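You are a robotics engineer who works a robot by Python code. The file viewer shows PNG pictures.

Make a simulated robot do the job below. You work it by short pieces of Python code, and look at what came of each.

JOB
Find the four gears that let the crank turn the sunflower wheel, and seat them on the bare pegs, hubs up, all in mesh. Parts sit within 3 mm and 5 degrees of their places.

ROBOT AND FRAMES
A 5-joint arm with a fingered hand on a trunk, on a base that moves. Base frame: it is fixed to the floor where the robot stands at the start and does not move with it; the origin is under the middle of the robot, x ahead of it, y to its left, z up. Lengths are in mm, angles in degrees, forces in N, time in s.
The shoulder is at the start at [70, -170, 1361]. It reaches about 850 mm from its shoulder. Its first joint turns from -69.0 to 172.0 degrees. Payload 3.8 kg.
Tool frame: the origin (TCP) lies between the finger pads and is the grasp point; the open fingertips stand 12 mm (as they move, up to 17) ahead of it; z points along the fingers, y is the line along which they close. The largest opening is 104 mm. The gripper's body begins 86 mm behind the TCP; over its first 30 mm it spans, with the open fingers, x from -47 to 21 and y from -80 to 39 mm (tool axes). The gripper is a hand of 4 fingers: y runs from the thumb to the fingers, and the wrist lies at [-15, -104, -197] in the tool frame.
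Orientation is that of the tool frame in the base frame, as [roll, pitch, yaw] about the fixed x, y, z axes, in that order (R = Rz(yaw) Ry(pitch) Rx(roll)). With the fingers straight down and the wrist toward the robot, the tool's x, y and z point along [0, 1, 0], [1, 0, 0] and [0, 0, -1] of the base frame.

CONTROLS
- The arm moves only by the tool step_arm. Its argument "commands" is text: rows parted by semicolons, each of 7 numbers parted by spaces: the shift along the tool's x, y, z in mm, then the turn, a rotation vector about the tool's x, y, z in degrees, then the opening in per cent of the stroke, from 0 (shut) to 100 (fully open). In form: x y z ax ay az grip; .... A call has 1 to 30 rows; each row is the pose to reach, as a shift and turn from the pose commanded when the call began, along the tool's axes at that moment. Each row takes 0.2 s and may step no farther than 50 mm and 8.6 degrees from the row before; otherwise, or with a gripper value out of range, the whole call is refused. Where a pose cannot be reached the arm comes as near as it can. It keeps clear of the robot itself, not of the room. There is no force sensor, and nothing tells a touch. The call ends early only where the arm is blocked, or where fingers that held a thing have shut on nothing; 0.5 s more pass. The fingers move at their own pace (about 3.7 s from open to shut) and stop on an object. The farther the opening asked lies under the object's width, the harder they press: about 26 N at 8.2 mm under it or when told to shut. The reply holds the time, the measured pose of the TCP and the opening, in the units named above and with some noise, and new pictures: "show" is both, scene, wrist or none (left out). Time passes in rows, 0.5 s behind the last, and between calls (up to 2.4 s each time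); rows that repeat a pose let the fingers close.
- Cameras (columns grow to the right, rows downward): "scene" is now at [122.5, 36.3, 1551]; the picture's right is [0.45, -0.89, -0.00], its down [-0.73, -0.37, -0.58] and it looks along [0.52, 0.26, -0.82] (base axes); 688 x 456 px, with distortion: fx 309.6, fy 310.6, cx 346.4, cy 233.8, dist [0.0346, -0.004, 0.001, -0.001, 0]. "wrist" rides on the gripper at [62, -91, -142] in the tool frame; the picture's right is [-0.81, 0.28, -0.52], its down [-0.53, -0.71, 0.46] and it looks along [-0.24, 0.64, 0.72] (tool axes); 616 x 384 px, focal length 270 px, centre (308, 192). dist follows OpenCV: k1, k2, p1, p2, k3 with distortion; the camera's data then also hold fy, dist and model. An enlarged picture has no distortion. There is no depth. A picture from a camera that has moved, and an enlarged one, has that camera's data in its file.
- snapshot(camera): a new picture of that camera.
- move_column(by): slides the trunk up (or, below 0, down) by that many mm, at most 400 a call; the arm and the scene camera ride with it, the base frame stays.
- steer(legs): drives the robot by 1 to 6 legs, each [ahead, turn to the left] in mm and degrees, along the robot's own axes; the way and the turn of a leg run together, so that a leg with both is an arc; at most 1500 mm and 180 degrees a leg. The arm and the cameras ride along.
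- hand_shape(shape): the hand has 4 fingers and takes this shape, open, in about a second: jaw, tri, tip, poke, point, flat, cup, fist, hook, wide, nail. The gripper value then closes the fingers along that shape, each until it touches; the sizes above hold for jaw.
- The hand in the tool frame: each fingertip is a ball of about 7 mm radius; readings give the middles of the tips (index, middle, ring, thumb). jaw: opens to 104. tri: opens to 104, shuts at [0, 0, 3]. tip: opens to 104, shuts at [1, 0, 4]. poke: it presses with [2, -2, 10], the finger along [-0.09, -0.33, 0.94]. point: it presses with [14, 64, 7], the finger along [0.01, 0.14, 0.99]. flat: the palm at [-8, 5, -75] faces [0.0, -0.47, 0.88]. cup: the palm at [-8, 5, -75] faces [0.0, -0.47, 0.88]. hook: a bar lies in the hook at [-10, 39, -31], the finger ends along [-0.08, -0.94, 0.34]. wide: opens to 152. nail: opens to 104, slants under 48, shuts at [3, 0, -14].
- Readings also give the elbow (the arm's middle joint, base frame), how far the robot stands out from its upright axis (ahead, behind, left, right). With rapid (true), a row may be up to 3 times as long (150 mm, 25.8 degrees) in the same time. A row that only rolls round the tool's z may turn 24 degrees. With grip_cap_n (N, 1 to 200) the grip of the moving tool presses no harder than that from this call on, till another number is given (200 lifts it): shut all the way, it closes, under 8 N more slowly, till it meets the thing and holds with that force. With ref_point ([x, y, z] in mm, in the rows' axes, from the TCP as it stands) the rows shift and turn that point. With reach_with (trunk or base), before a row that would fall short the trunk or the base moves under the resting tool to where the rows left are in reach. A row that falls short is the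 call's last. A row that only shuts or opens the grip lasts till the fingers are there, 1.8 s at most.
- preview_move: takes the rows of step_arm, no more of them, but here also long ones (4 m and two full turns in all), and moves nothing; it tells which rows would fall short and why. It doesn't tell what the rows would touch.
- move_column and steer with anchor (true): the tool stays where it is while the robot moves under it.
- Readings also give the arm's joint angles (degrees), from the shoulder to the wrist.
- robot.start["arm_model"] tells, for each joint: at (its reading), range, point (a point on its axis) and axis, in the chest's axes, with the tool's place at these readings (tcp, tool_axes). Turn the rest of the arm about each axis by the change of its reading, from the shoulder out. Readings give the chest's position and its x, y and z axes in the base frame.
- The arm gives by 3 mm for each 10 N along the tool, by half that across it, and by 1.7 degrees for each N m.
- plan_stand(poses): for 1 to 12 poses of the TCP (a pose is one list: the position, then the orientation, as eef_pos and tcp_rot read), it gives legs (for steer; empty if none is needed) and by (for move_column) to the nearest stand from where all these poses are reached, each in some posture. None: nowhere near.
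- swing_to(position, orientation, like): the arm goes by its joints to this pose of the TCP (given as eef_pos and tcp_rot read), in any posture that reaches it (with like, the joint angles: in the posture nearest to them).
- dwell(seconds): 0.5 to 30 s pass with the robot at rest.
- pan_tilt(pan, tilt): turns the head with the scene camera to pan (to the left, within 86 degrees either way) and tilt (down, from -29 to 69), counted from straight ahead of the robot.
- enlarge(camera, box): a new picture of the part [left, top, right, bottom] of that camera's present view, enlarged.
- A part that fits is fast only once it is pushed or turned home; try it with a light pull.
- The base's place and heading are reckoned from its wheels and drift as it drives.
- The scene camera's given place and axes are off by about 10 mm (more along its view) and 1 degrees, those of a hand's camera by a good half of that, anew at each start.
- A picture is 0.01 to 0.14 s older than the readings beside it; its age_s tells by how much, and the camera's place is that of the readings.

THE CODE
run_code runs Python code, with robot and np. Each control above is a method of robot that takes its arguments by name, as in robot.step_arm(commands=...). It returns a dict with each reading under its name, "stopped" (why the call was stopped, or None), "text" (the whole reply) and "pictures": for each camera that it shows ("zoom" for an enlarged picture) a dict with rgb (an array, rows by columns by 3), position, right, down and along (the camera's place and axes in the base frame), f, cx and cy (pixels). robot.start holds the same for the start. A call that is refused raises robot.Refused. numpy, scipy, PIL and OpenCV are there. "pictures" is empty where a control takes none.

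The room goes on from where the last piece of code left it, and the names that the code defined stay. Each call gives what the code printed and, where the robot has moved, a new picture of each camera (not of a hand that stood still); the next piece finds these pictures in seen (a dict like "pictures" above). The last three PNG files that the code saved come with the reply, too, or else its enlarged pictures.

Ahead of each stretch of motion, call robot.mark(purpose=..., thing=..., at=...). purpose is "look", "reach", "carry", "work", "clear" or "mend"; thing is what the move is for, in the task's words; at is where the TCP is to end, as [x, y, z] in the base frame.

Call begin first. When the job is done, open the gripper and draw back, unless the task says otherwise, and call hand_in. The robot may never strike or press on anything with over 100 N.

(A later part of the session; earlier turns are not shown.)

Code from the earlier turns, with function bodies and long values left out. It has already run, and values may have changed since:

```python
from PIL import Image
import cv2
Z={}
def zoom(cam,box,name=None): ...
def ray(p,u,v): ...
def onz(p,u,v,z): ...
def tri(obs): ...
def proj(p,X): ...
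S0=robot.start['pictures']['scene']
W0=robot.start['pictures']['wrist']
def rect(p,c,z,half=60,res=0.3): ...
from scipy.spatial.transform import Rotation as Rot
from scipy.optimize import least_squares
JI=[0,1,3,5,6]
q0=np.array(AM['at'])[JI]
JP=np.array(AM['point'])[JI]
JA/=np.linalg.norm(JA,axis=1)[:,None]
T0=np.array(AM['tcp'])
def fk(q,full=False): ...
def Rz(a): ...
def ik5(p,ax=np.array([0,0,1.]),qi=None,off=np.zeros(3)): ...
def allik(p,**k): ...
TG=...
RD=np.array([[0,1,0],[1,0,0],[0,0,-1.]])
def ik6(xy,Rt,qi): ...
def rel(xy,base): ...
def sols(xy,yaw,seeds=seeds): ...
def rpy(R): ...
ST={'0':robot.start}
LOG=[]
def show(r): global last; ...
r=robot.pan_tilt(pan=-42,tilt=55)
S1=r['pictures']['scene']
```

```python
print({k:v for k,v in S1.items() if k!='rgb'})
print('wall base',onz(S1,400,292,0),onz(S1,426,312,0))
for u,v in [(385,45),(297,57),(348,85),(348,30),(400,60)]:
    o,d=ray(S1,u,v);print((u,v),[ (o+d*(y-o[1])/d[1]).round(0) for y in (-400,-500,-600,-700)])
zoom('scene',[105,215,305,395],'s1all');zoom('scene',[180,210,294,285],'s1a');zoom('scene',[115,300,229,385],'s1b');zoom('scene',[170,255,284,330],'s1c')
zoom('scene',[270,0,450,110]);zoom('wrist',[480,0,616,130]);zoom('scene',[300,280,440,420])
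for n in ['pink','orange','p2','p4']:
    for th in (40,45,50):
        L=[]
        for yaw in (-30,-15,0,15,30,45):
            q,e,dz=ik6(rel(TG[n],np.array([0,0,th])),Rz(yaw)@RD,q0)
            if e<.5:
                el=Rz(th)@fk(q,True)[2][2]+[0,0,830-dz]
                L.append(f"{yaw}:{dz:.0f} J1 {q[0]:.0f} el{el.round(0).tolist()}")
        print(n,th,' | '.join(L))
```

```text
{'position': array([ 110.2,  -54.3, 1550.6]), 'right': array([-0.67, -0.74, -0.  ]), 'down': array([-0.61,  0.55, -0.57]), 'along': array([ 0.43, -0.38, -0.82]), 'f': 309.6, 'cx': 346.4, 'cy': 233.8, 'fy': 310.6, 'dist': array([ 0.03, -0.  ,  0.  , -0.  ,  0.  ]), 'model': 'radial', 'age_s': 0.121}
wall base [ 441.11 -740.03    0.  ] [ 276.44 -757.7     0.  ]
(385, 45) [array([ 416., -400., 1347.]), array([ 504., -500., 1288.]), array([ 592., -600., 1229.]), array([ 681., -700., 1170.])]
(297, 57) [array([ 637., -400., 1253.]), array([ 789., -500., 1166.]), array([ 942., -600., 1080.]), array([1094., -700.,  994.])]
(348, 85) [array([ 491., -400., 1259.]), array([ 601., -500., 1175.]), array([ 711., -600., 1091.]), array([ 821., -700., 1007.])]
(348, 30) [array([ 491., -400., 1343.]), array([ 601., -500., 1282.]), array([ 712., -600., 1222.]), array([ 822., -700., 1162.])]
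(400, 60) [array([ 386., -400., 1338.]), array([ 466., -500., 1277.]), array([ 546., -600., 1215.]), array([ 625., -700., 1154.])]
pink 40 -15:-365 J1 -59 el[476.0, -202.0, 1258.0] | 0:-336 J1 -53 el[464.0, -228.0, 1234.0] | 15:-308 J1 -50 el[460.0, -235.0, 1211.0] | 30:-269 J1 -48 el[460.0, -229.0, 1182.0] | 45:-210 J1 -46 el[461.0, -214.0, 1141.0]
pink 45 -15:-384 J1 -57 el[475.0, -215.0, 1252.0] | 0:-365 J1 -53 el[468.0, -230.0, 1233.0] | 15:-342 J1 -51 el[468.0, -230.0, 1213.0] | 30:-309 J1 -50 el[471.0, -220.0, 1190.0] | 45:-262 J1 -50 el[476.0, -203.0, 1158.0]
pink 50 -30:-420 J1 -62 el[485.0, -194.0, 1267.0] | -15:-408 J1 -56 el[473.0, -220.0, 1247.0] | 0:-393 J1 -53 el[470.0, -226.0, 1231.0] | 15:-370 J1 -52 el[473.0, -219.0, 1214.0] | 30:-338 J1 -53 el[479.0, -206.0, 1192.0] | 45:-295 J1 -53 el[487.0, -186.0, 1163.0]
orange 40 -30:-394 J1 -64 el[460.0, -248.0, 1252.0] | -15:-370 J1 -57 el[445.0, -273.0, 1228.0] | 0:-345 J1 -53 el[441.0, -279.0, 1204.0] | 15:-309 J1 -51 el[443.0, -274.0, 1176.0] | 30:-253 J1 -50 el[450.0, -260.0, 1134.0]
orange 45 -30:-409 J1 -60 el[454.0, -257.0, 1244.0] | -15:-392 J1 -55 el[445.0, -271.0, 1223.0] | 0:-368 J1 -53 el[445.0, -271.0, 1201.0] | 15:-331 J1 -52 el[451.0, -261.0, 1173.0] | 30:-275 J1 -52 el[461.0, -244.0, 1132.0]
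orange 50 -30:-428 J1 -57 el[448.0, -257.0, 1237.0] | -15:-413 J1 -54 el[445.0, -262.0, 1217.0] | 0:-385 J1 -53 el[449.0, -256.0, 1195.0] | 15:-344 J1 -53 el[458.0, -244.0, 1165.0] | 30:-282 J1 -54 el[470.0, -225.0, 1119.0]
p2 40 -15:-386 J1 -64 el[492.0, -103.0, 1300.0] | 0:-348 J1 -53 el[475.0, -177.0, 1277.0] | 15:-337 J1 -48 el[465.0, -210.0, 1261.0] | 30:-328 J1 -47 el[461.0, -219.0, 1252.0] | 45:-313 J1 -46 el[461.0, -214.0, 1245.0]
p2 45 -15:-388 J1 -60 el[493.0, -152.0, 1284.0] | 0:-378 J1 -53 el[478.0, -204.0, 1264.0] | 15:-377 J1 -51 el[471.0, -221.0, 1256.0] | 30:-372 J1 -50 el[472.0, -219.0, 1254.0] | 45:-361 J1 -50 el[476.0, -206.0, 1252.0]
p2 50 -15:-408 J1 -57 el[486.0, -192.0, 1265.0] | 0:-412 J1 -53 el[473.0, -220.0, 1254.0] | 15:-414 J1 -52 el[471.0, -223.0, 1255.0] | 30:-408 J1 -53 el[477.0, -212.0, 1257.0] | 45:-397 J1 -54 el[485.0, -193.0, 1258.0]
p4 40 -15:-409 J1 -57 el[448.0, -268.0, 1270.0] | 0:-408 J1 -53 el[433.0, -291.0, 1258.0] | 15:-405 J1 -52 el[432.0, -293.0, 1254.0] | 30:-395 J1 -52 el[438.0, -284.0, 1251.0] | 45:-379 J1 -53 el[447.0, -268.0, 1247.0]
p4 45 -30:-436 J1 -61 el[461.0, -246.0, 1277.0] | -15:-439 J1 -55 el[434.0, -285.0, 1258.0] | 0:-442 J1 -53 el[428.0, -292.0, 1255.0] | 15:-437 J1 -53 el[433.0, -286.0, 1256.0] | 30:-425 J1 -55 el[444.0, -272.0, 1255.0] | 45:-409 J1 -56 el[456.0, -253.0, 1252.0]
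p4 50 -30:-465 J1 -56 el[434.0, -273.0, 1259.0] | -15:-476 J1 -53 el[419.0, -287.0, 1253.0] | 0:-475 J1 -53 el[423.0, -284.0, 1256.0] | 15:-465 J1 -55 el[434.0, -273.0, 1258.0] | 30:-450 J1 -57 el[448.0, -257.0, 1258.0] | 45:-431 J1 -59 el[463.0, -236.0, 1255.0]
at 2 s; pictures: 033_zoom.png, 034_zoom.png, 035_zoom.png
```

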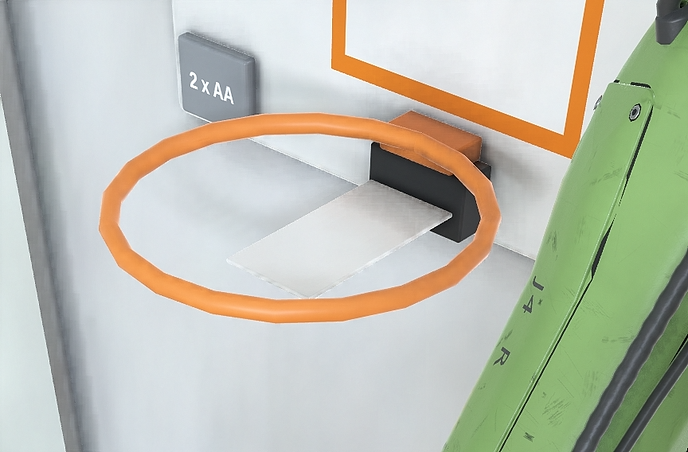

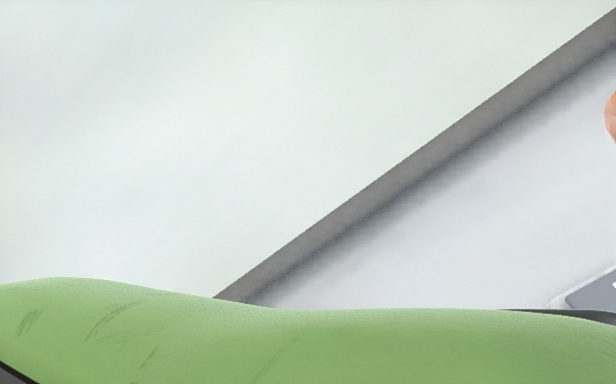

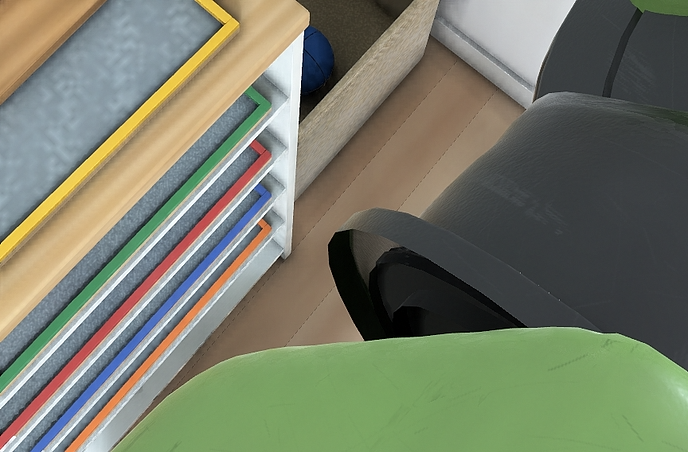

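```python
qc=q0.copy()   # commanded joints (model)
grip=100.
def rows_for(qs,gs):
    p0,Rc=fk(qc);out=[]
    for q,g in zip(qs,gs):
        p,R=fk(q);d=Rc.T@(p-p0);w=np.degrees(cv2.Rodrigues(Rc.T@R)[0].ravel())
        out.append(' '.join(f'{v:.3f}' for v in (*d,*w,g)))
    return ';'.join(out)
def jpath(qt,step=30,astep=5.5,nmin=2):
    ss=np.linspace(0,1,21);P=[fk(qc+(qt-qc)*s) for s in ss]
    L=max(np.linalg.norm(P[i+1][0]-P[i][0]) for i in range(20))*20
    A=max(np.degrees(np.linalg.norm(cv2.Rodrigues(P[i+1][1]@P[i][1].T)[0])) for i in range(20))*20
    n=int(max(nmin,np.ceil(1.5*L/step),np.ceil(1.5*A/astep)));n=min(n,30)
    s=np.arange(1,n+1)/n;s=3*s**2-2*s**3
    return [qc+(qt-qc)*k for k in s]
def go(qt,g=None,dry=False,**k):
    global qc,grip
    qs=jpath(qt,**k);g=grip if g is None else g
    c=rows_for(qs,[g]*len(qs))
    pv=robot.preview_move(commands=c)
    print('rows',len(qs),'min dz',min(fk(q)[0][2] for q in qs).round(1),'short:',pv['would fall short'])
    if dry: return
    assert str(pv['would fall short']).lower().startswith('no'),pv['text']
    r=robot.step_arm(commands=c,show='both');qc=qt.copy();grip=g;show(r);print('q cmd',qc)
    return r
qA,e,dz=ik6(np.array([410,-400]),Rz(15)@RD,q0);print(qA,e,dz)
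go(qA,42,dry=True)
robot.mark(purpose='reach',thing='pink gear',at=[410,-400,float(1361+dz)])
r=robot.hand_shape(shape='tri');show(r)
r=go(qA,42)
```

```text
[-51.75 103.69 107.99  -8.74  91.8 ] 1.7053025658242404e-13 -398.21734183485944
Traceback (most recent call last):
  File "code13", line 28, in <module>
    go(qA,42,dry=True)
    ~~^^^^^^^^^^^^^^^^
  File "code13", line 22, in go
    print('rows',len(qs),'min dz',min(fk(q)[0][2] for q in qs).round(1),'short:',pv['would fall short'])
                                                                                 ~~^^^^^^^^^^^^^^^^^^^^
KeyError: 'would fall short'
at 2 s; pictures: scene, wrist
```

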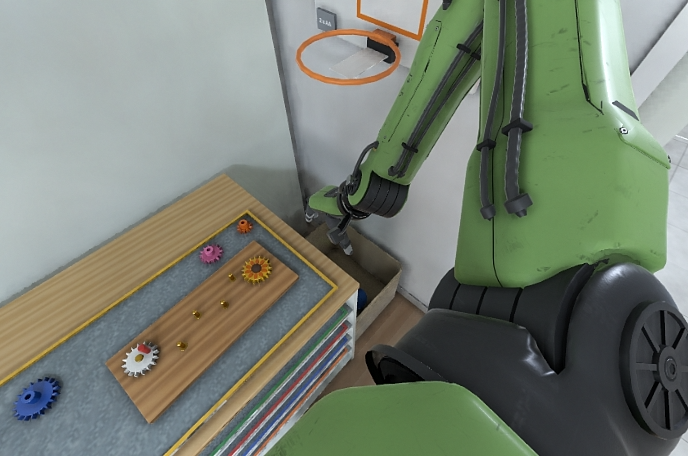

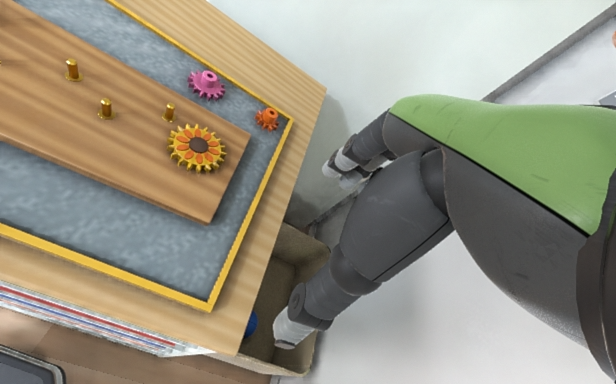

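```python
def go(qt,g=None,dry=False,**k):
    global qc,grip
    qs=jpath(qt,**k);g=grip if g is None else g
    c=rows_for(qs,[g]*len(qs))
    pv=robot.preview_move(commands=c)
    print('rows',len(qs),'min dz',min(fk(q)[0][2] for q in qs).round(1),pv['text'].split('\n')[0])
    assert 'would fall short' not in pv,pv['text']
    if dry: return
    r=robot.step_arm(commands=c,show='both');qc=qt.copy();grip=g;show(r);print('q cmd',qc)
    return r
go(qA,42,dry=True)
robot.mark(purpose='reach',thing='pink gear',at=[410,-400,float(1361+dz)])
r=robot.hand_shape(shape='tri');show(r)
r=go(qA,42)
```

```text
rows 8 min dz -398.2 every row is in reach
{'stopped': None, 't': 2.7, 'eef_pos': [405.2, -270.6, 1027.8], 'tcp_rot': [179.9, 0.1, 89.9], 'gripper_width': 102.0, 'fingertips': [[8.4, 58.1, 3.2], [-9.1, 58.6, 4.1], [-24.2, -7.0, -50.0], [0.1, -59.3, 1.7]], 'joint angles': [-53.0, 131.2, 0.0, 136.5, 0.0, -46.5, 131.2], 'robot x, y, heading': [0.4, -0.4, -0.0], 'chest position': [0.2, 0.1, 1361.4], 'stands out': [480.0, 272.0, 309.0, 505.0]}
rows 8 min dz -398.2 every row is in reach
{'stopped': None, 't': 4.8, 'eef_pos': [409.8, -399.9, 962.8], 'tcp_rot': [179.8, -0.1, 105.2], 'gripper_width': 42.5, 'fingertips': [[8.6, 29.3, 3.9], [-9.0, 29.3, 4.1], [-25.1, -7.2, -55.0], [-0.3, -29.1, 3.4]], 'joint angles': [-51.7, 103.6, 0.0, 107.8, 0.0, -8.4, 91.6], 'robot x, y, heading': [0.4, -0.4, -0.0], 'chest position': [0.3, 0.1, 1361.1], 'stands out': [477.0, 272.0, 309.0, 568.0]}
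q cmd [-51.75 103.69 107.99  -8.74  91.8 ]
at 5 s; pictures: scene, wrist
```

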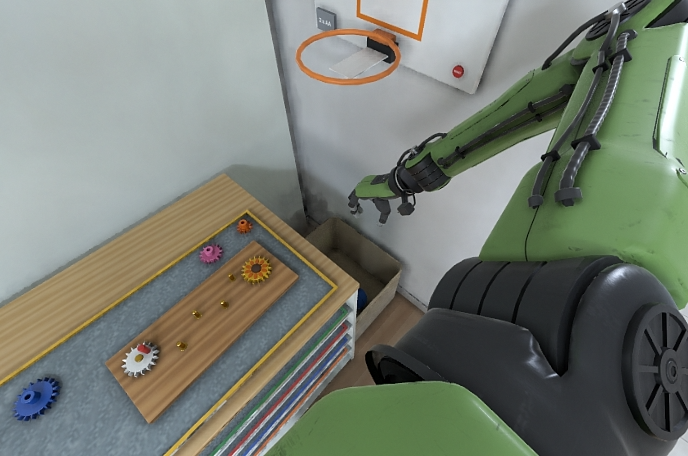

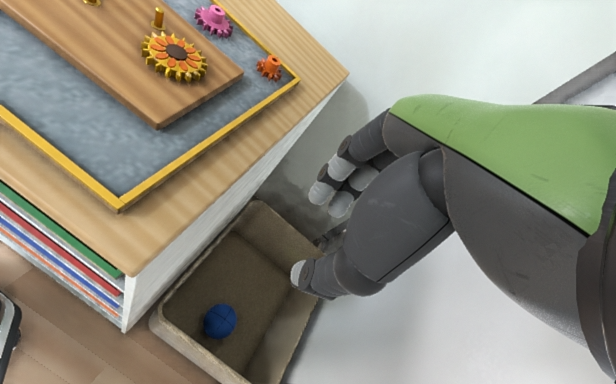

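```python
W1=r['pictures']['wrist'];ST['1']=r
zoom('wrist',[130,0,305,110],'w1a');zoom('wrist',[270,150,400,310],'w1f');p=zoom('wrist',[0,280,166,384],'w1c')
for u,v in [(0,290),(18,305),(22,318),(20,340),(10,360),(3,384)]:
    print([(onz(W1,u,v,z).round(0).tolist(),round(np.linalg.norm(onz(W1,u,v,z)[:2]))) for z in (0,150,300)])
print('foot',onz(W1,124,334,0),onz(S1,352,360,0))
print('top corner',tri([(W1,134,279),(W0,236,355),(S1,359,285),(S0,555,423)]))
```

```text
[([263.0, 3.0, 0.0], 263), ([269.0, -47.0, 150.0], 273), ([275.0, -97.0, 300.0], 291)]
[([264.0, -60.0, 0.0], 270), ([269.0, -101.0, 150.0], 288), ([275.0, -143.0, 300.0], 310)]
[([250.0, -95.0, 0.0], 267), ([257.0, -132.0, 150.0], 289), ([265.0, -169.0, 300.0], 314)]
[([216.0, -140.0, 0.0], 258), ([229.0, -171.0, 150.0], 285), ([241.0, -202.0, 300.0], 314)]
[([179.0, -166.0, 0.0], 244), ([196.0, -193.0, 150.0], 275), ([213.0, -220.0, 300.0], 307)]
[([142.0, -202.0, -0.0], 247), ([164.0, -224.0, 150.0], 278), ([186.0, -247.0, 300.0], 309)]
foot [ 366.82 -321.32    0.  ] [ 359.69 -314.      0.  ]
top corner (array([ 361.46, -321.85,  795.75]), [np.float64(3.7189223103193125), np.float64(3.034836637147289), np.float64(3.549576294484336), np.float64(9.039647310208373)])
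at 5 s; pictures: 043_zoom.png, 044_zoom.png, 045_zoom.png
```

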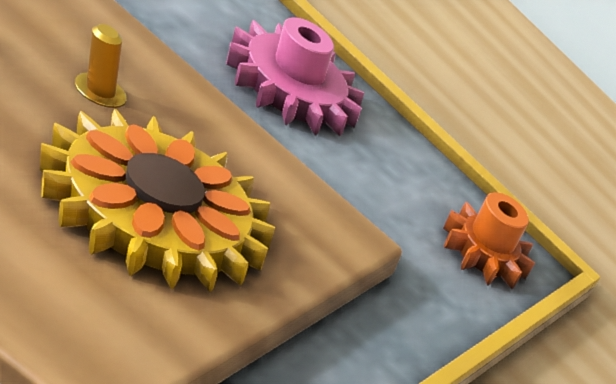

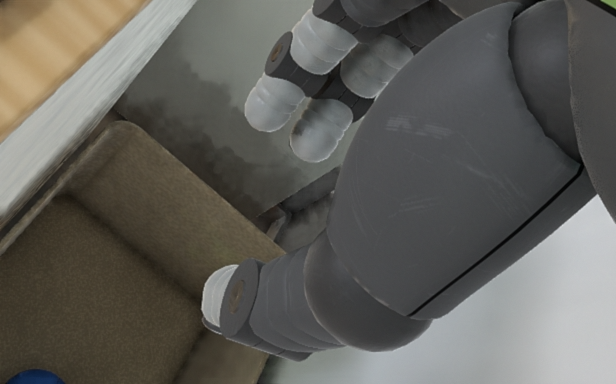

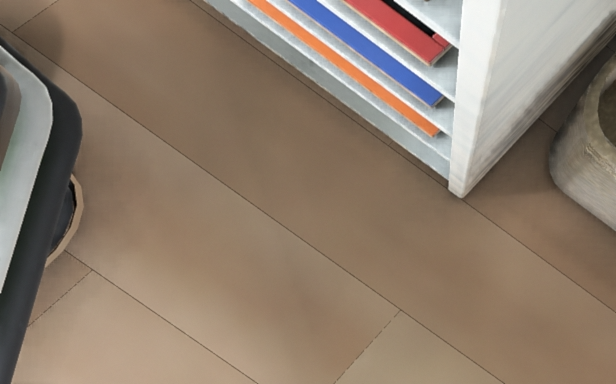

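```python
robot.mark(purpose='reach',thing='pink gear',at=[573,7,963])
r=robot.steer(legs=[[0,45]]);show(r);ST['2']=r;print(r['text'])
```

```text
{'stopped': None, 't': 7.4, 'eef_pos': [573.0, -9.4, 961.3], 'tcp_rot': [179.9, -0.1, 148.6], 'gripper_width': 42.6, 'fingertips': [[8.6, 29.3, 3.9], [-9.0, 29.3, 4.1], [-25.1, -7.2, -55.0], [-0.3, -29.1, 3.4]], 'joint angles': [-51.7, 103.8, 0.0, 107.9, 0.0, -8.5, 91.8], 'robot x, y, heading': [2.7, 2.9, 43.7], 'chest position': [0.5, -0.4, 1360.9], 'stands out': [477.0, 272.0, 309.0, 569.0]}
t: 7.4
eef_pos: [573.0, -9.4, 961.3]
tcp_rot: [179.9, -0.1, 148.6]
gripper_width: 42.6
shape: tri
fingertips: [[8.6, 29.3, 3.9], [-9.0, 29.3, 4.1], [-25.1, -7.2, -55.0], [-0.3, -29.1, 3.4]]
joint angles: [-51.7, 103.8, 0.0, 107.9, 0.0, -8.5, 91.8]
elbow: [454.1, -257.0, 1388.9]
trunk travel left (down, up): [-813.0, 127.0]
robot x, y, heading: [2.7, 2.9, 43.7]
stands out: [477.0, 272.0, 309.0, 569.0]
chest position: [0.5, -0.4, 1360.9]
chest axes: [[0.7259, 0.6878, 0.0003], [-0.6878, 0.7259, 0.0006], [0.0002, -0.0006, 1.0]]
head pan, tilt: [-41.9, 55.0]
at 7 s; pictures: scene, wrist
```

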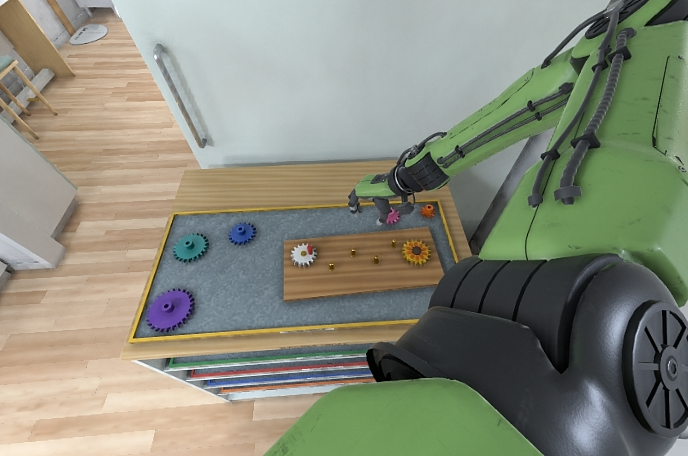

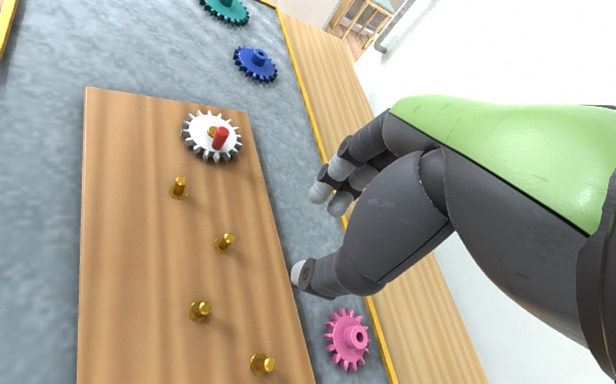

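```python
W2=robot.snapshot(camera='wrist')['pictures']['wrist'];S2=ST['2']['pictures']['scene']
zoom('scene',[280,220,394,305],'s2a');zoom('scene',[340,195,454,285],'s2b');zoom('scene',[125,270,225,345],'s2c');zoom('scene',[160,205,274,280],'s2d')
zoom('wrist',[60,60,162,124],'w2d');zoom('wrist',[295,305,397,375],'w2e')
zoom('wrist',[150,100,290,205],'w2a');zoom('wrist',[140,225,300,328],'w2b');zoom('wrist',[240,298,380,384],'w2c')
```

```text
at 7 s; pictures: 055_zoom.png, 056_zoom.png, 057_zoom.png
```

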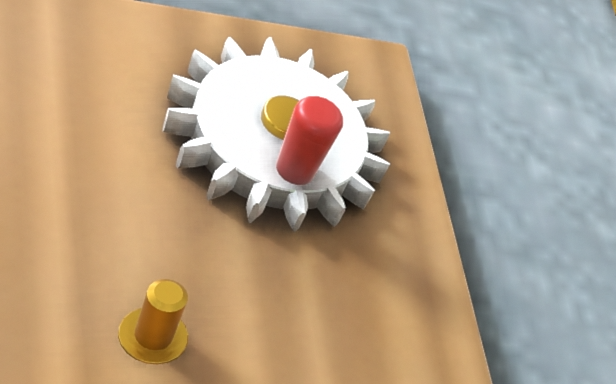

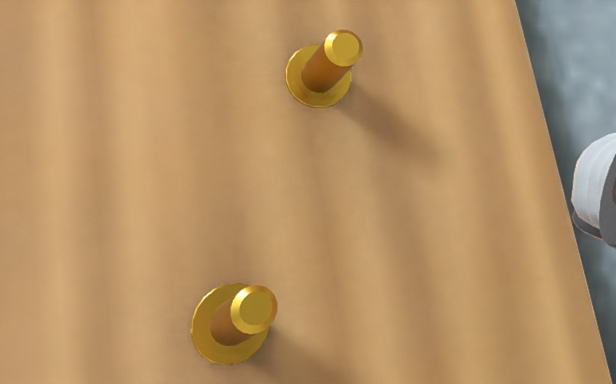

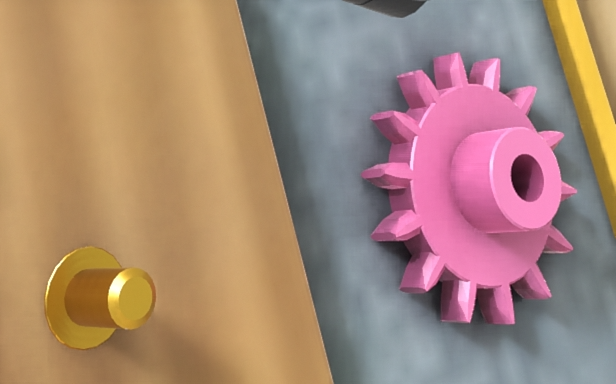

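```python
from scipy.ndimage import map_coordinates, gaussian_filter
from scipy.optimize import minimize
def circ(p,c,r0,dr=.08,search=2.5,res=None,half=None):
    """fit a horizontal circle near c (3D); returns centre on the plane z=c[2], radius, score, picture"""
    c=np.array(c,float);half=half or r0*1.35+search;res=res or half/100
    im=rect(p,c,c[2],half,res);n=im.shape[0]
    f=im.astype(np.float32);sg=max(1.2,.18/res)
    gy=np.stack([gaussian_filter(f[...,k],sg,order=(1,0)) for k in range(3)],-1);gx=np.stack([gaussian_filter(f[...,k],sg,order=(0,1)) for k in range(3)],-1)
    a=np.linspace(0,2*np.pi,120,endpoint=False);ca,sa=np.cos(a),np.sin(a)
    def sc(P):
        P=np.atleast_2d(P)
        U=(P[:,:1]+P[:,2:3]*ca).astype(np.float32);V=(P[:,1:2]+P[:,2:3]*sa).astype(np.float32)
        X=cv2.remap(gx,U,V,cv2.INTER_LINEAR);Y=cv2.remap(gy,U,V,cv2.INTER_LINEAR)
        g=np.linalg.norm(X*ca[None,:,None]+Y*sa[None,:,None],axis=-1);t=np.linalg.norm(-X*sa[None,:,None]+Y*ca[None,:,None],axis=-1)
        return np.sqrt(np.maximum(g-1.5*t,0)).mean(1)
    m=(n-1)/2;s=search/res
    G=np.array(np.meshgrid(np.arange(m-s,m+s,1.5),np.arange(m-s,m+s,1.5),np.arange(r0*(1-dr)/res,r0*(1+dr)/res,1.))).reshape(3,-1).T
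    S=np.concatenate([sc(G[i:i+8000]) for i in range(0,len(G),8000)]);b=G[S.argmax()]
    o=minimize(lambda x:-sc(x)[0],b,method='Nelder-Mead',options=dict(initial_simplex=np.vstack([b,b+np.eye(3)*.7]),xatol=.02))
    u,v,r=o.x;X=np.array([c[0]-(v-m)*res,c[1]-(u-m)*res,c[2]])
    im=im.copy()
    for k in range(0,120,5): cv2.circle(im,(int((u+r*ca[k])*16),int((v+r*sa[k])*16)),10,(0,255,0),-1,cv2.LINE_AA,4)
    return X,r*res,-o.fun,im
def sheet(ims,name,cols=7,size=200):
    L=[]
    for t,im in ims:
        im=cv2.resize(im,(size,size)).copy();cv2.putText(im,t,(2,12),0,.42,(255,255,255),1,cv2.LINE_AA);L.append(im)
    while len(L)%cols: L.append(0*L[0])
    Image.fromarray(np.vstack([np.hstack(L[i:i+cols]) for i in range(0,len(L),cols)])).save(name)
Image.fromarray(np.vstack([np.hstack([Z['s1a']['rgb'],Z['s1b']['rgb']]),np.hstack([Z['s2a']['rgb'],Z['s2b']['rgb']])])).save('a.png')
man={'w2a':dict(b1=(153,336),t1=(166,292)),'w2b':dict(b2=(319,76),t2=(344,47),b3=(231,324),t3=(256,308)),'w2c':dict(b4=(85,298),t4=(136,298),pink=(527,178)),
'w1a':dict(b4=(101,89),t4=(106,33),pink=(308,34),orange=(508,209),sun=(166,178)),
'w0a':dict(b2=(131,140),t2=(121,80),b3=(257,284),t3=(254,233),b4=(495,295),t4=(503,250)),'w0b':dict(sun=(219,252),pink=(250,59),orange=(427,164)),
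's0a':dict(crank=(140.5,134),b1=(270,281),t1=(276,253),b2=(430.5,250),t2=(439,223)),'s0b':dict(b3=(221,228),t3=(235,203),b4=(371,175),t4=(387,150),sun=(514,265)),'right':dict(pink=(258,88),orange=(473,141))}
def fz(n): return (815,9.) if n[0]=='b' and n[1].isdigit() else (840,3.5) if n[0]=='t' and n[1].isdigit() else (828,13) if n=='sun' else (830,8) if n=='crank' else (832,12)
ims=[];OBS=[]
for k,d in man.items():
    for n,(u,v) in d.items():
        z,r0=fz(n);X,r,s,im=circ(Z[k],onz(Z[k],u,v,z),r0,dr=.12,search=1.5)
        uv=proj(Z[k],X)[0];OBS.append((k,n,uv,r,z));ims.append((f'{k} {n} {r:.2f}',im))
sheet(ims,'b.png')
```

```text
at 7 s; pictures: a.png, b.png
```

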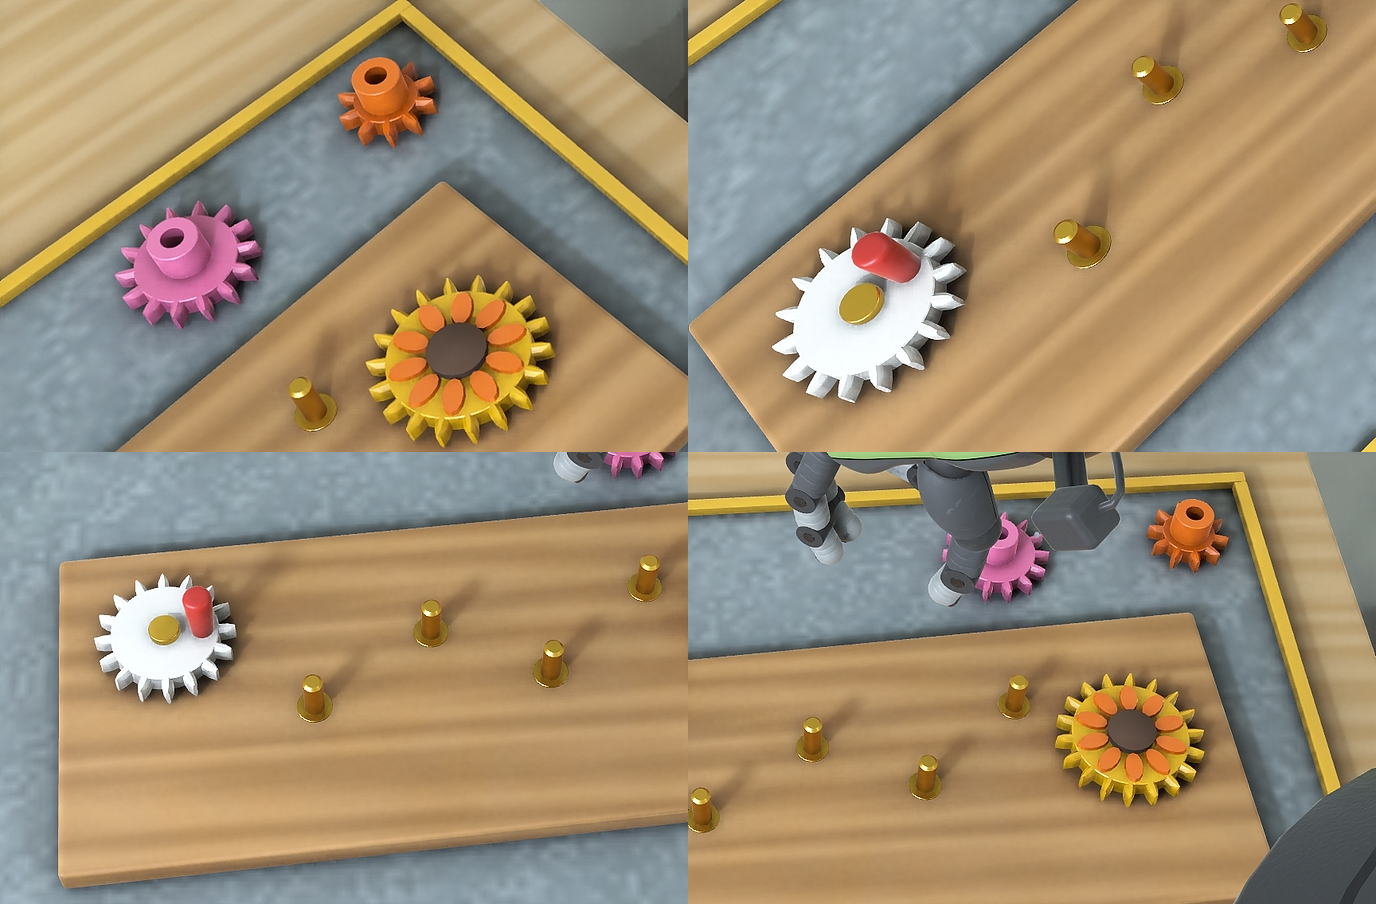

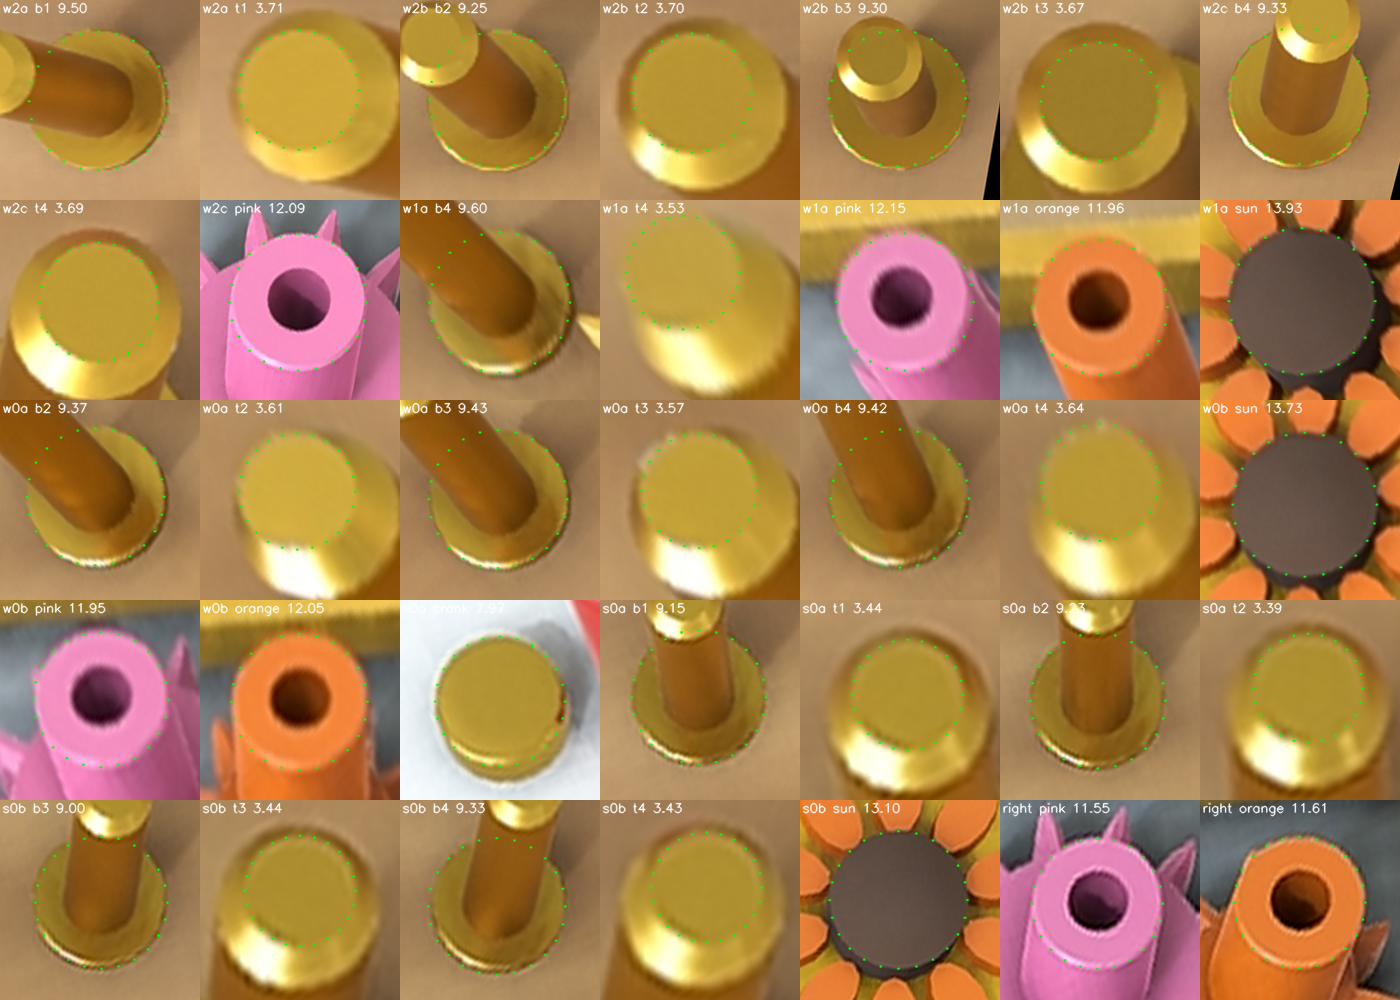

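```python
man.update({'s1a':dict(pink=(172,237),orange=(375,75),sun=(457,347),b4=(315,412),t4=(300,385)),
's1b':dict(crank=(171,301),b1=(400,247),t1=(379,230),b2=(474,84),t2=(455,67),b3=(618,32),t3=(603,13)),
's2a':dict(crank=(164,175),b1=(314,255),t1=(312,230),b2=(431,180),t2=(431,156),b3=(551,221),t3=(554,196),b4=(645,136),t4=(650,111)),
's2b':dict(sun=(444,277),orange=(508,61))})
def fz(n): return (815,9.2) if n[0]=='b' and n[1].isdigit() else (840,3.5) if n[0]=='t' and n[1].isdigit() else (828,13.4) if n=='sun' else (830,8) if n=='crank' else (832,5.6)
ims=[];OBS=[]
def addobs(k,n,u,v,search=1.5,z=None):
    zz,r0=fz(n);z=z or zz;X,r,s,im=circ(Z[k],onz(Z[k],u,v,z),r0,dr=.1,search=search)
    OBS.append((k,n,proj(Z[k],X)[0],r,z));ims.append((f'{k} {n} {r:.2f}',im))
man['left']=dict(purple=(173,304),teal=(328,94),blue=(539,109))
for k,d in man.items():
    for n,(u,v) in d.items(): addobs(k,n,u,v)
for k,n,uv in [('s2c','purple',(166,306)),('s2d','teal',(188,244)),('s2d','blue',(240,229))]:
    addobs(k,n,*proj(Z[k],onz(S2,*uv,832))[0],search=8)
sheet(ims,'b.png',cols=10,size=150)
STAND={'0':0,'1':0,'2':1}
def vid(k): return 's0' if k in('left','right','board') else k[0]+''.join(ch for ch in k[1:3] if ch.isdigit())
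def cmat(p):
    B=np.array([p['right'],p['down'],p['along']]).T;U,_,V=np.linalg.svd(B);return U@V
rv=lambda w:cv2.Rodrigues(np.radians(np.array(w,float)))[0]
def corr(p,v,P,pv=True):
    e=P['m'+v[0]];B=cmat(p);o=p['position']+B@e[:3];B=B@rv(e[3:6])
    if pv and v in P: o=o+P[v][:3];B=rv(P[v][3:])@B
    s='base%d'%STAND[v[1:]]
    if s in P: R=Rz(P[s][2]);o=R@o+[P[s][0],P[s][1],0];B=R@B
    q=dict(p);q.update(position=o,right=B[:,0],down=B[:,1],along=B[:,2],f=p['f']*(1+e[6]/100))
    if 'fy' in q:q['fy']=p['fy']*(1+e[6]/100)
    return q
def pt(n,P):
    if n[0] in 'bt' and n[1].isdigit(): return np.r_[P['p'+n[1]],P['z'][0]+(P['z'][1] if n[0]=='t' else 0)]
    if n in('purple','teal','blue','pink','orange'): return np.r_[P[n],P['z'][2]]
    return P[n]
PAR=dict(mw=np.zeros(7),ms=np.zeros(7),z=np.array([815,25,832.]),sun=np.array([576,-136,828.]),crank=np.array([556,173,830.]),blue=np.array([630,363.]))
for n in TG: PAR[n]=np.array(TG[n],float)
def BA(verbose=True):
    global COV
    for k,*_ in OBS:
        PAR.setdefault(vid(k),np.zeros(6))
        if STAND[vid(k)[1:]]: PAR.setdefault('base%d'%STAND[vid(k)[1:]],np.zeros(3))
    keys=list(PAR);ix=np.cumsum([0]+[len(PAR[k]) for k in keys])
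    un=lambda x:{k:x[ix[i]:ix[i+1]] for i,k in enumerate(keys)}
    def f(x):
        P=un(x);C={k:corr(Z[k],vid(k),P) for k in set(o[0] for o in OBS)};R=[]
        for k,n,uv,r,z in OBS:
            R.append((proj(C[k],pt(n,P))[0]-uv)/((.8 if k[0]=='w' else .5)*(1.7 if n[0]=='b' and n[1].isdigit() or n in('sun','crank') else 1)))
        R+=[P['mw']/[3,3,5,.5,.5,.5,.3],P['ms']/[6,6,10,.8,.8,.8,.3]]
        for k in keys:
            if k.startswith('base'):R.append(P[k]/[5,5,1])
            elif k[0] in 'ws' and k[1].isdigit():R.append(P[k]/([.5,.5,.5,.1,.1,.1] if k[0]=='w' else [.3,.3,.3,.06,.06,.06]))
        return np.concatenate(R)
    s=least_squares(f,np.concatenate([PAR[k] for k in keys]),loss='soft_l1',f_scale=2,x_scale='jac',max_nfev=25)
    PAR.update(un(s.x));sd=un(np.sqrt(np.diag(np.linalg.pinv(s.jac.T@s.jac))))
    res=s.fun[:2*len(OBS)].reshape(-1,2);print('rms',res.std(),'cost',s.cost,[(o[0],o[1],e.round(1).tolist()) for o,e in zip(OBS,res) if np.abs(e).max()>2.5])
    for k in keys:
        if verbose or not(k[0] in 'ws' and k[1].isdigit()):print(k,PAR[k],'+-',sd[k])
    ch=np.array([PAR[k][:2] for k in('crank','p1','p2','p3','p4','sun')]);print('spacing',np.linalg.norm(np.diff(ch,axis=0),axis=1))
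BA()
```

```text
rms 0.5008571954422223 cost 18.708689986260044 [('s1b', 't2', [-2.2, -2.9])]
mw [-0.07  3.75 -3.78  0.14 -0.51 -0.19 -0.04] +- [2.17 2.29 3.4  0.17 0.19 0.19 0.26]
ms [ -2.94   0.75 -11.76  -0.04   0.44   1.06  -0.11] +- [1.   2.71 3.72 0.13 0.15 0.21 0.24]
z [834.81  24.3  846.58] +- [4.47 0.24 4.51]
sun [ 554.8  -140.12  849.87] +- [2.29 2.07 4.43]
crank [542.56 164.65 849.08] +- [3.4  2.27 5.89]
blue [622.16 351.65] +- [3.02 2.87]
purple [393.64 478.49] +- [2.59 2.85]
teal [573.43 484.27] +- [3.19 3.23]
pink [691.99 -78.92] +- [2.9  2.53]
orange [ 708.09 -195.38] +- [3.06 2.71]
p1 [507.08  87.99] +- [2.06 1.85]
p2 [550.81  30.41] +- [2.21 1.96]
p3 [528.07 -29.82] +- [2.1  1.86]
p4 [579.55 -80.75] +- [2.35 2.09]
w2 [ 0.25 -0.04 -0.11 -0.02 -0.04 -0.  ] +- [0.5  0.48 0.47 0.09 0.09 0.09]
base1 [ 0.7  -0.32  0.47] +- [0.74 0.98 0.08]
w1 [-0.07  0.18  0.05  0.05  0.    0.05] +- [0.48 0.49 0.47 0.09 0.08 0.09]
w0 [-0.17  0.02  0.04  0.01  0.02 -0.03] +- [0.49 0.49 0.46 0.09 0.09 0.08]
s0 [ 0.01 -0.02 -0.07 -0.02  0.01 -0.01] +- [0.3  0.3  0.28 0.05 0.05 0.05]
s1 [ 0.08 -0.05  0.03 -0.02 -0.03  0.  ] +- [0.3  0.3  0.3  0.05 0.05 0.05]
s2 [-0.09  0.01  0.04  0.01  0.02  0.  ] +- [0.3  0.3  0.28 0.05 0.05 0.06]
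spacing [84.47 72.3  64.37 72.41 64.31]
at 7 s; pictures: b.png
```

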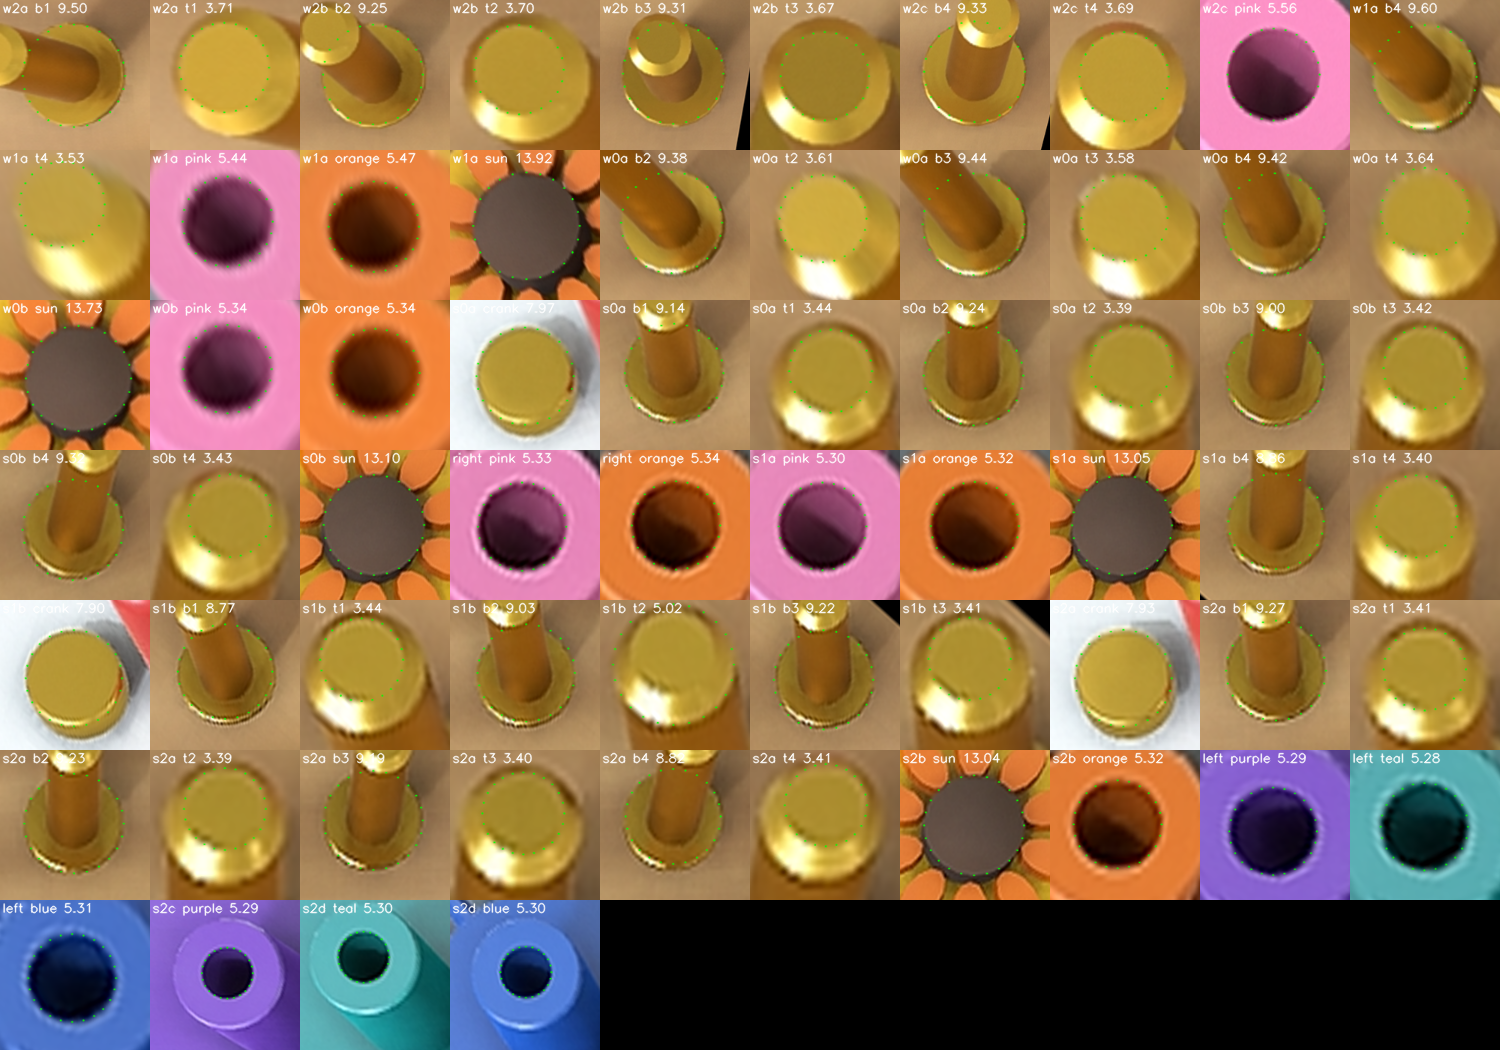

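```python
OBS=[o for o in OBS if o[:2]!=('s1b','t2')]
def tool(r,stand=None):
    R=Rot.from_euler('xyz',r['tcp_rot'],degrees=True).as_matrix();t=np.array(r['eef_pos'],float)
    if stand:
        b=PAR['base%d'%stand];R=Rz(b[2])@R;t=Rz(b[2])@t+[b[0],b[1],0]
    return t,R
def C(k): return corr(Z[k],vid(k),PAR)
def ball(p,X,r,n=40):
    d=X-p['position'];d/=np.linalg.norm(d);a=np.cross(d,[1,0,0]);a/=np.linalg.norm(a);b=np.cross(d,a)
    t=np.linspace(0,2*np.pi,n,endpoint=False)[:,None];return proj(p,X+r*(np.cos(t)*a+np.sin(t)*b))
def dots(im,uv,col,s=1,rad=14):
    for u,v in uv:
        if abs(u)<5000 and abs(v)<5000: cv2.circle(im,(int(((u+.5)*s-.5)*16),int(((v+.5)*s-.5)*16)),rad,col,-1,cv2.LINE_AA,4)
zoom('wrist',[270,150,400,310],'w2f')
out=[]
for k in('w2f','s2b'):
    im=cv2.resize(Z[k]['rgb'],None,fx=2.5,fy=2.5,interpolation=cv2.INTER_CUBIC);st=ST[k[1]]
    for ft in st['fingertips']:
        t,R=tool(st,STAND[k[1]]);dots(im,ball(C(k),t+R@ft,7),(0,255,0),2.5)
        t,R=tool(st);dots(im,ball(Z[k],t+R@ft,7),(255,0,0),2.5)
    out.append(im[:960,400:1100] if k[0]=='w' else im[:960,150:850])
Image.fromarray(np.hstack(out)).save('a.png')
```

```text
at 7 s; pictures: a.png
```

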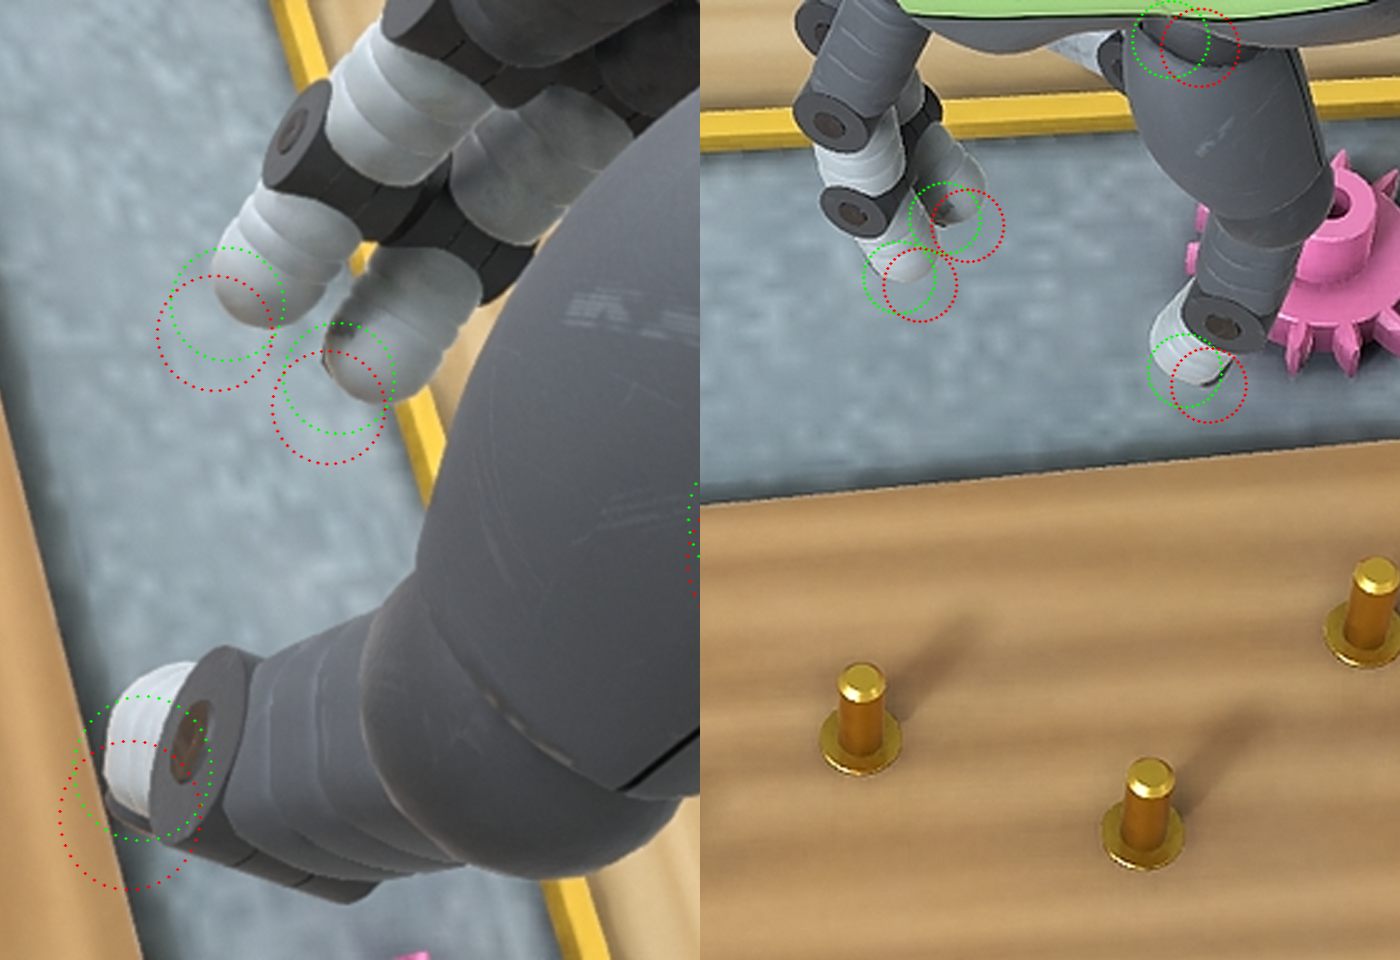

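```python
zoom('scene',[375,140,475,215],'s2w');zoom('scene',[590,290,688,445],'s2s')
def axes_world(st,stand):
    q=np.array(st['joint angles'])[JI];R=np.eye(3);t=np.zeros(3);out=[]
    Rc=np.array(st['chest axes']).T;tc=np.array(st['chest position'],float)
    if stand: b=PAR['base%d'%stand];Rc=Rz(b[2])@Rc;tc=Rz(b[2])@tc+[b[0],b[1],0]
    for i in range(5):
        out.append((Rc@(R@JP[i]+t)+tc,Rc@R@JA[i]))
        Ri=cv2.Rodrigues(JA[i]*np.radians(q[i]-q0[i]))[0];t=R@(JP[i]-Ri@JP[i])+t;R=R@Ri
    print('fk tcp',Rc@(R@T0+t)+tc,tool(st,stand)[0])
    return out
AX=axes_world(ST['2'],1)
def ring(X,d,r,n=60):
    a=np.cross(d,[1,0.1,0]);a/=np.linalg.norm(a);b=np.cross(d,a);t=np.linspace(0,2*np.pi,n,endpoint=False)[:,None];return X+r*(np.cos(t)*a+np.sin(t)*b)
out=[]
for k,js in(('s2w',[3,4]),('s2s',[1])):
    im=cv2.resize(Z[k]['rgb'],None,fx=2,fy=2,interpolation=cv2.INTER_CUBIC);im=(255*(im/255)**.6).astype(np.uint8)
    for dzz,col in((0,(0,255,0)),(7,(255,0,0))):
        for j in js:
            X,d=AX[j];X=X+[0,0,dzz];dots(im,proj(C(k),X+np.arange(-60,81,4)[:,None]*d),col,2)
    out.append(im)
Image.fromarray(out[0]).save('a.png');Image.fromarray(out[1]).save('b.png')
```

```text
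fk tcp [574.21  -3.56 963.14] [573.76  -5.   961.3 ]
at 7 s; pictures: a.png, b.png
```

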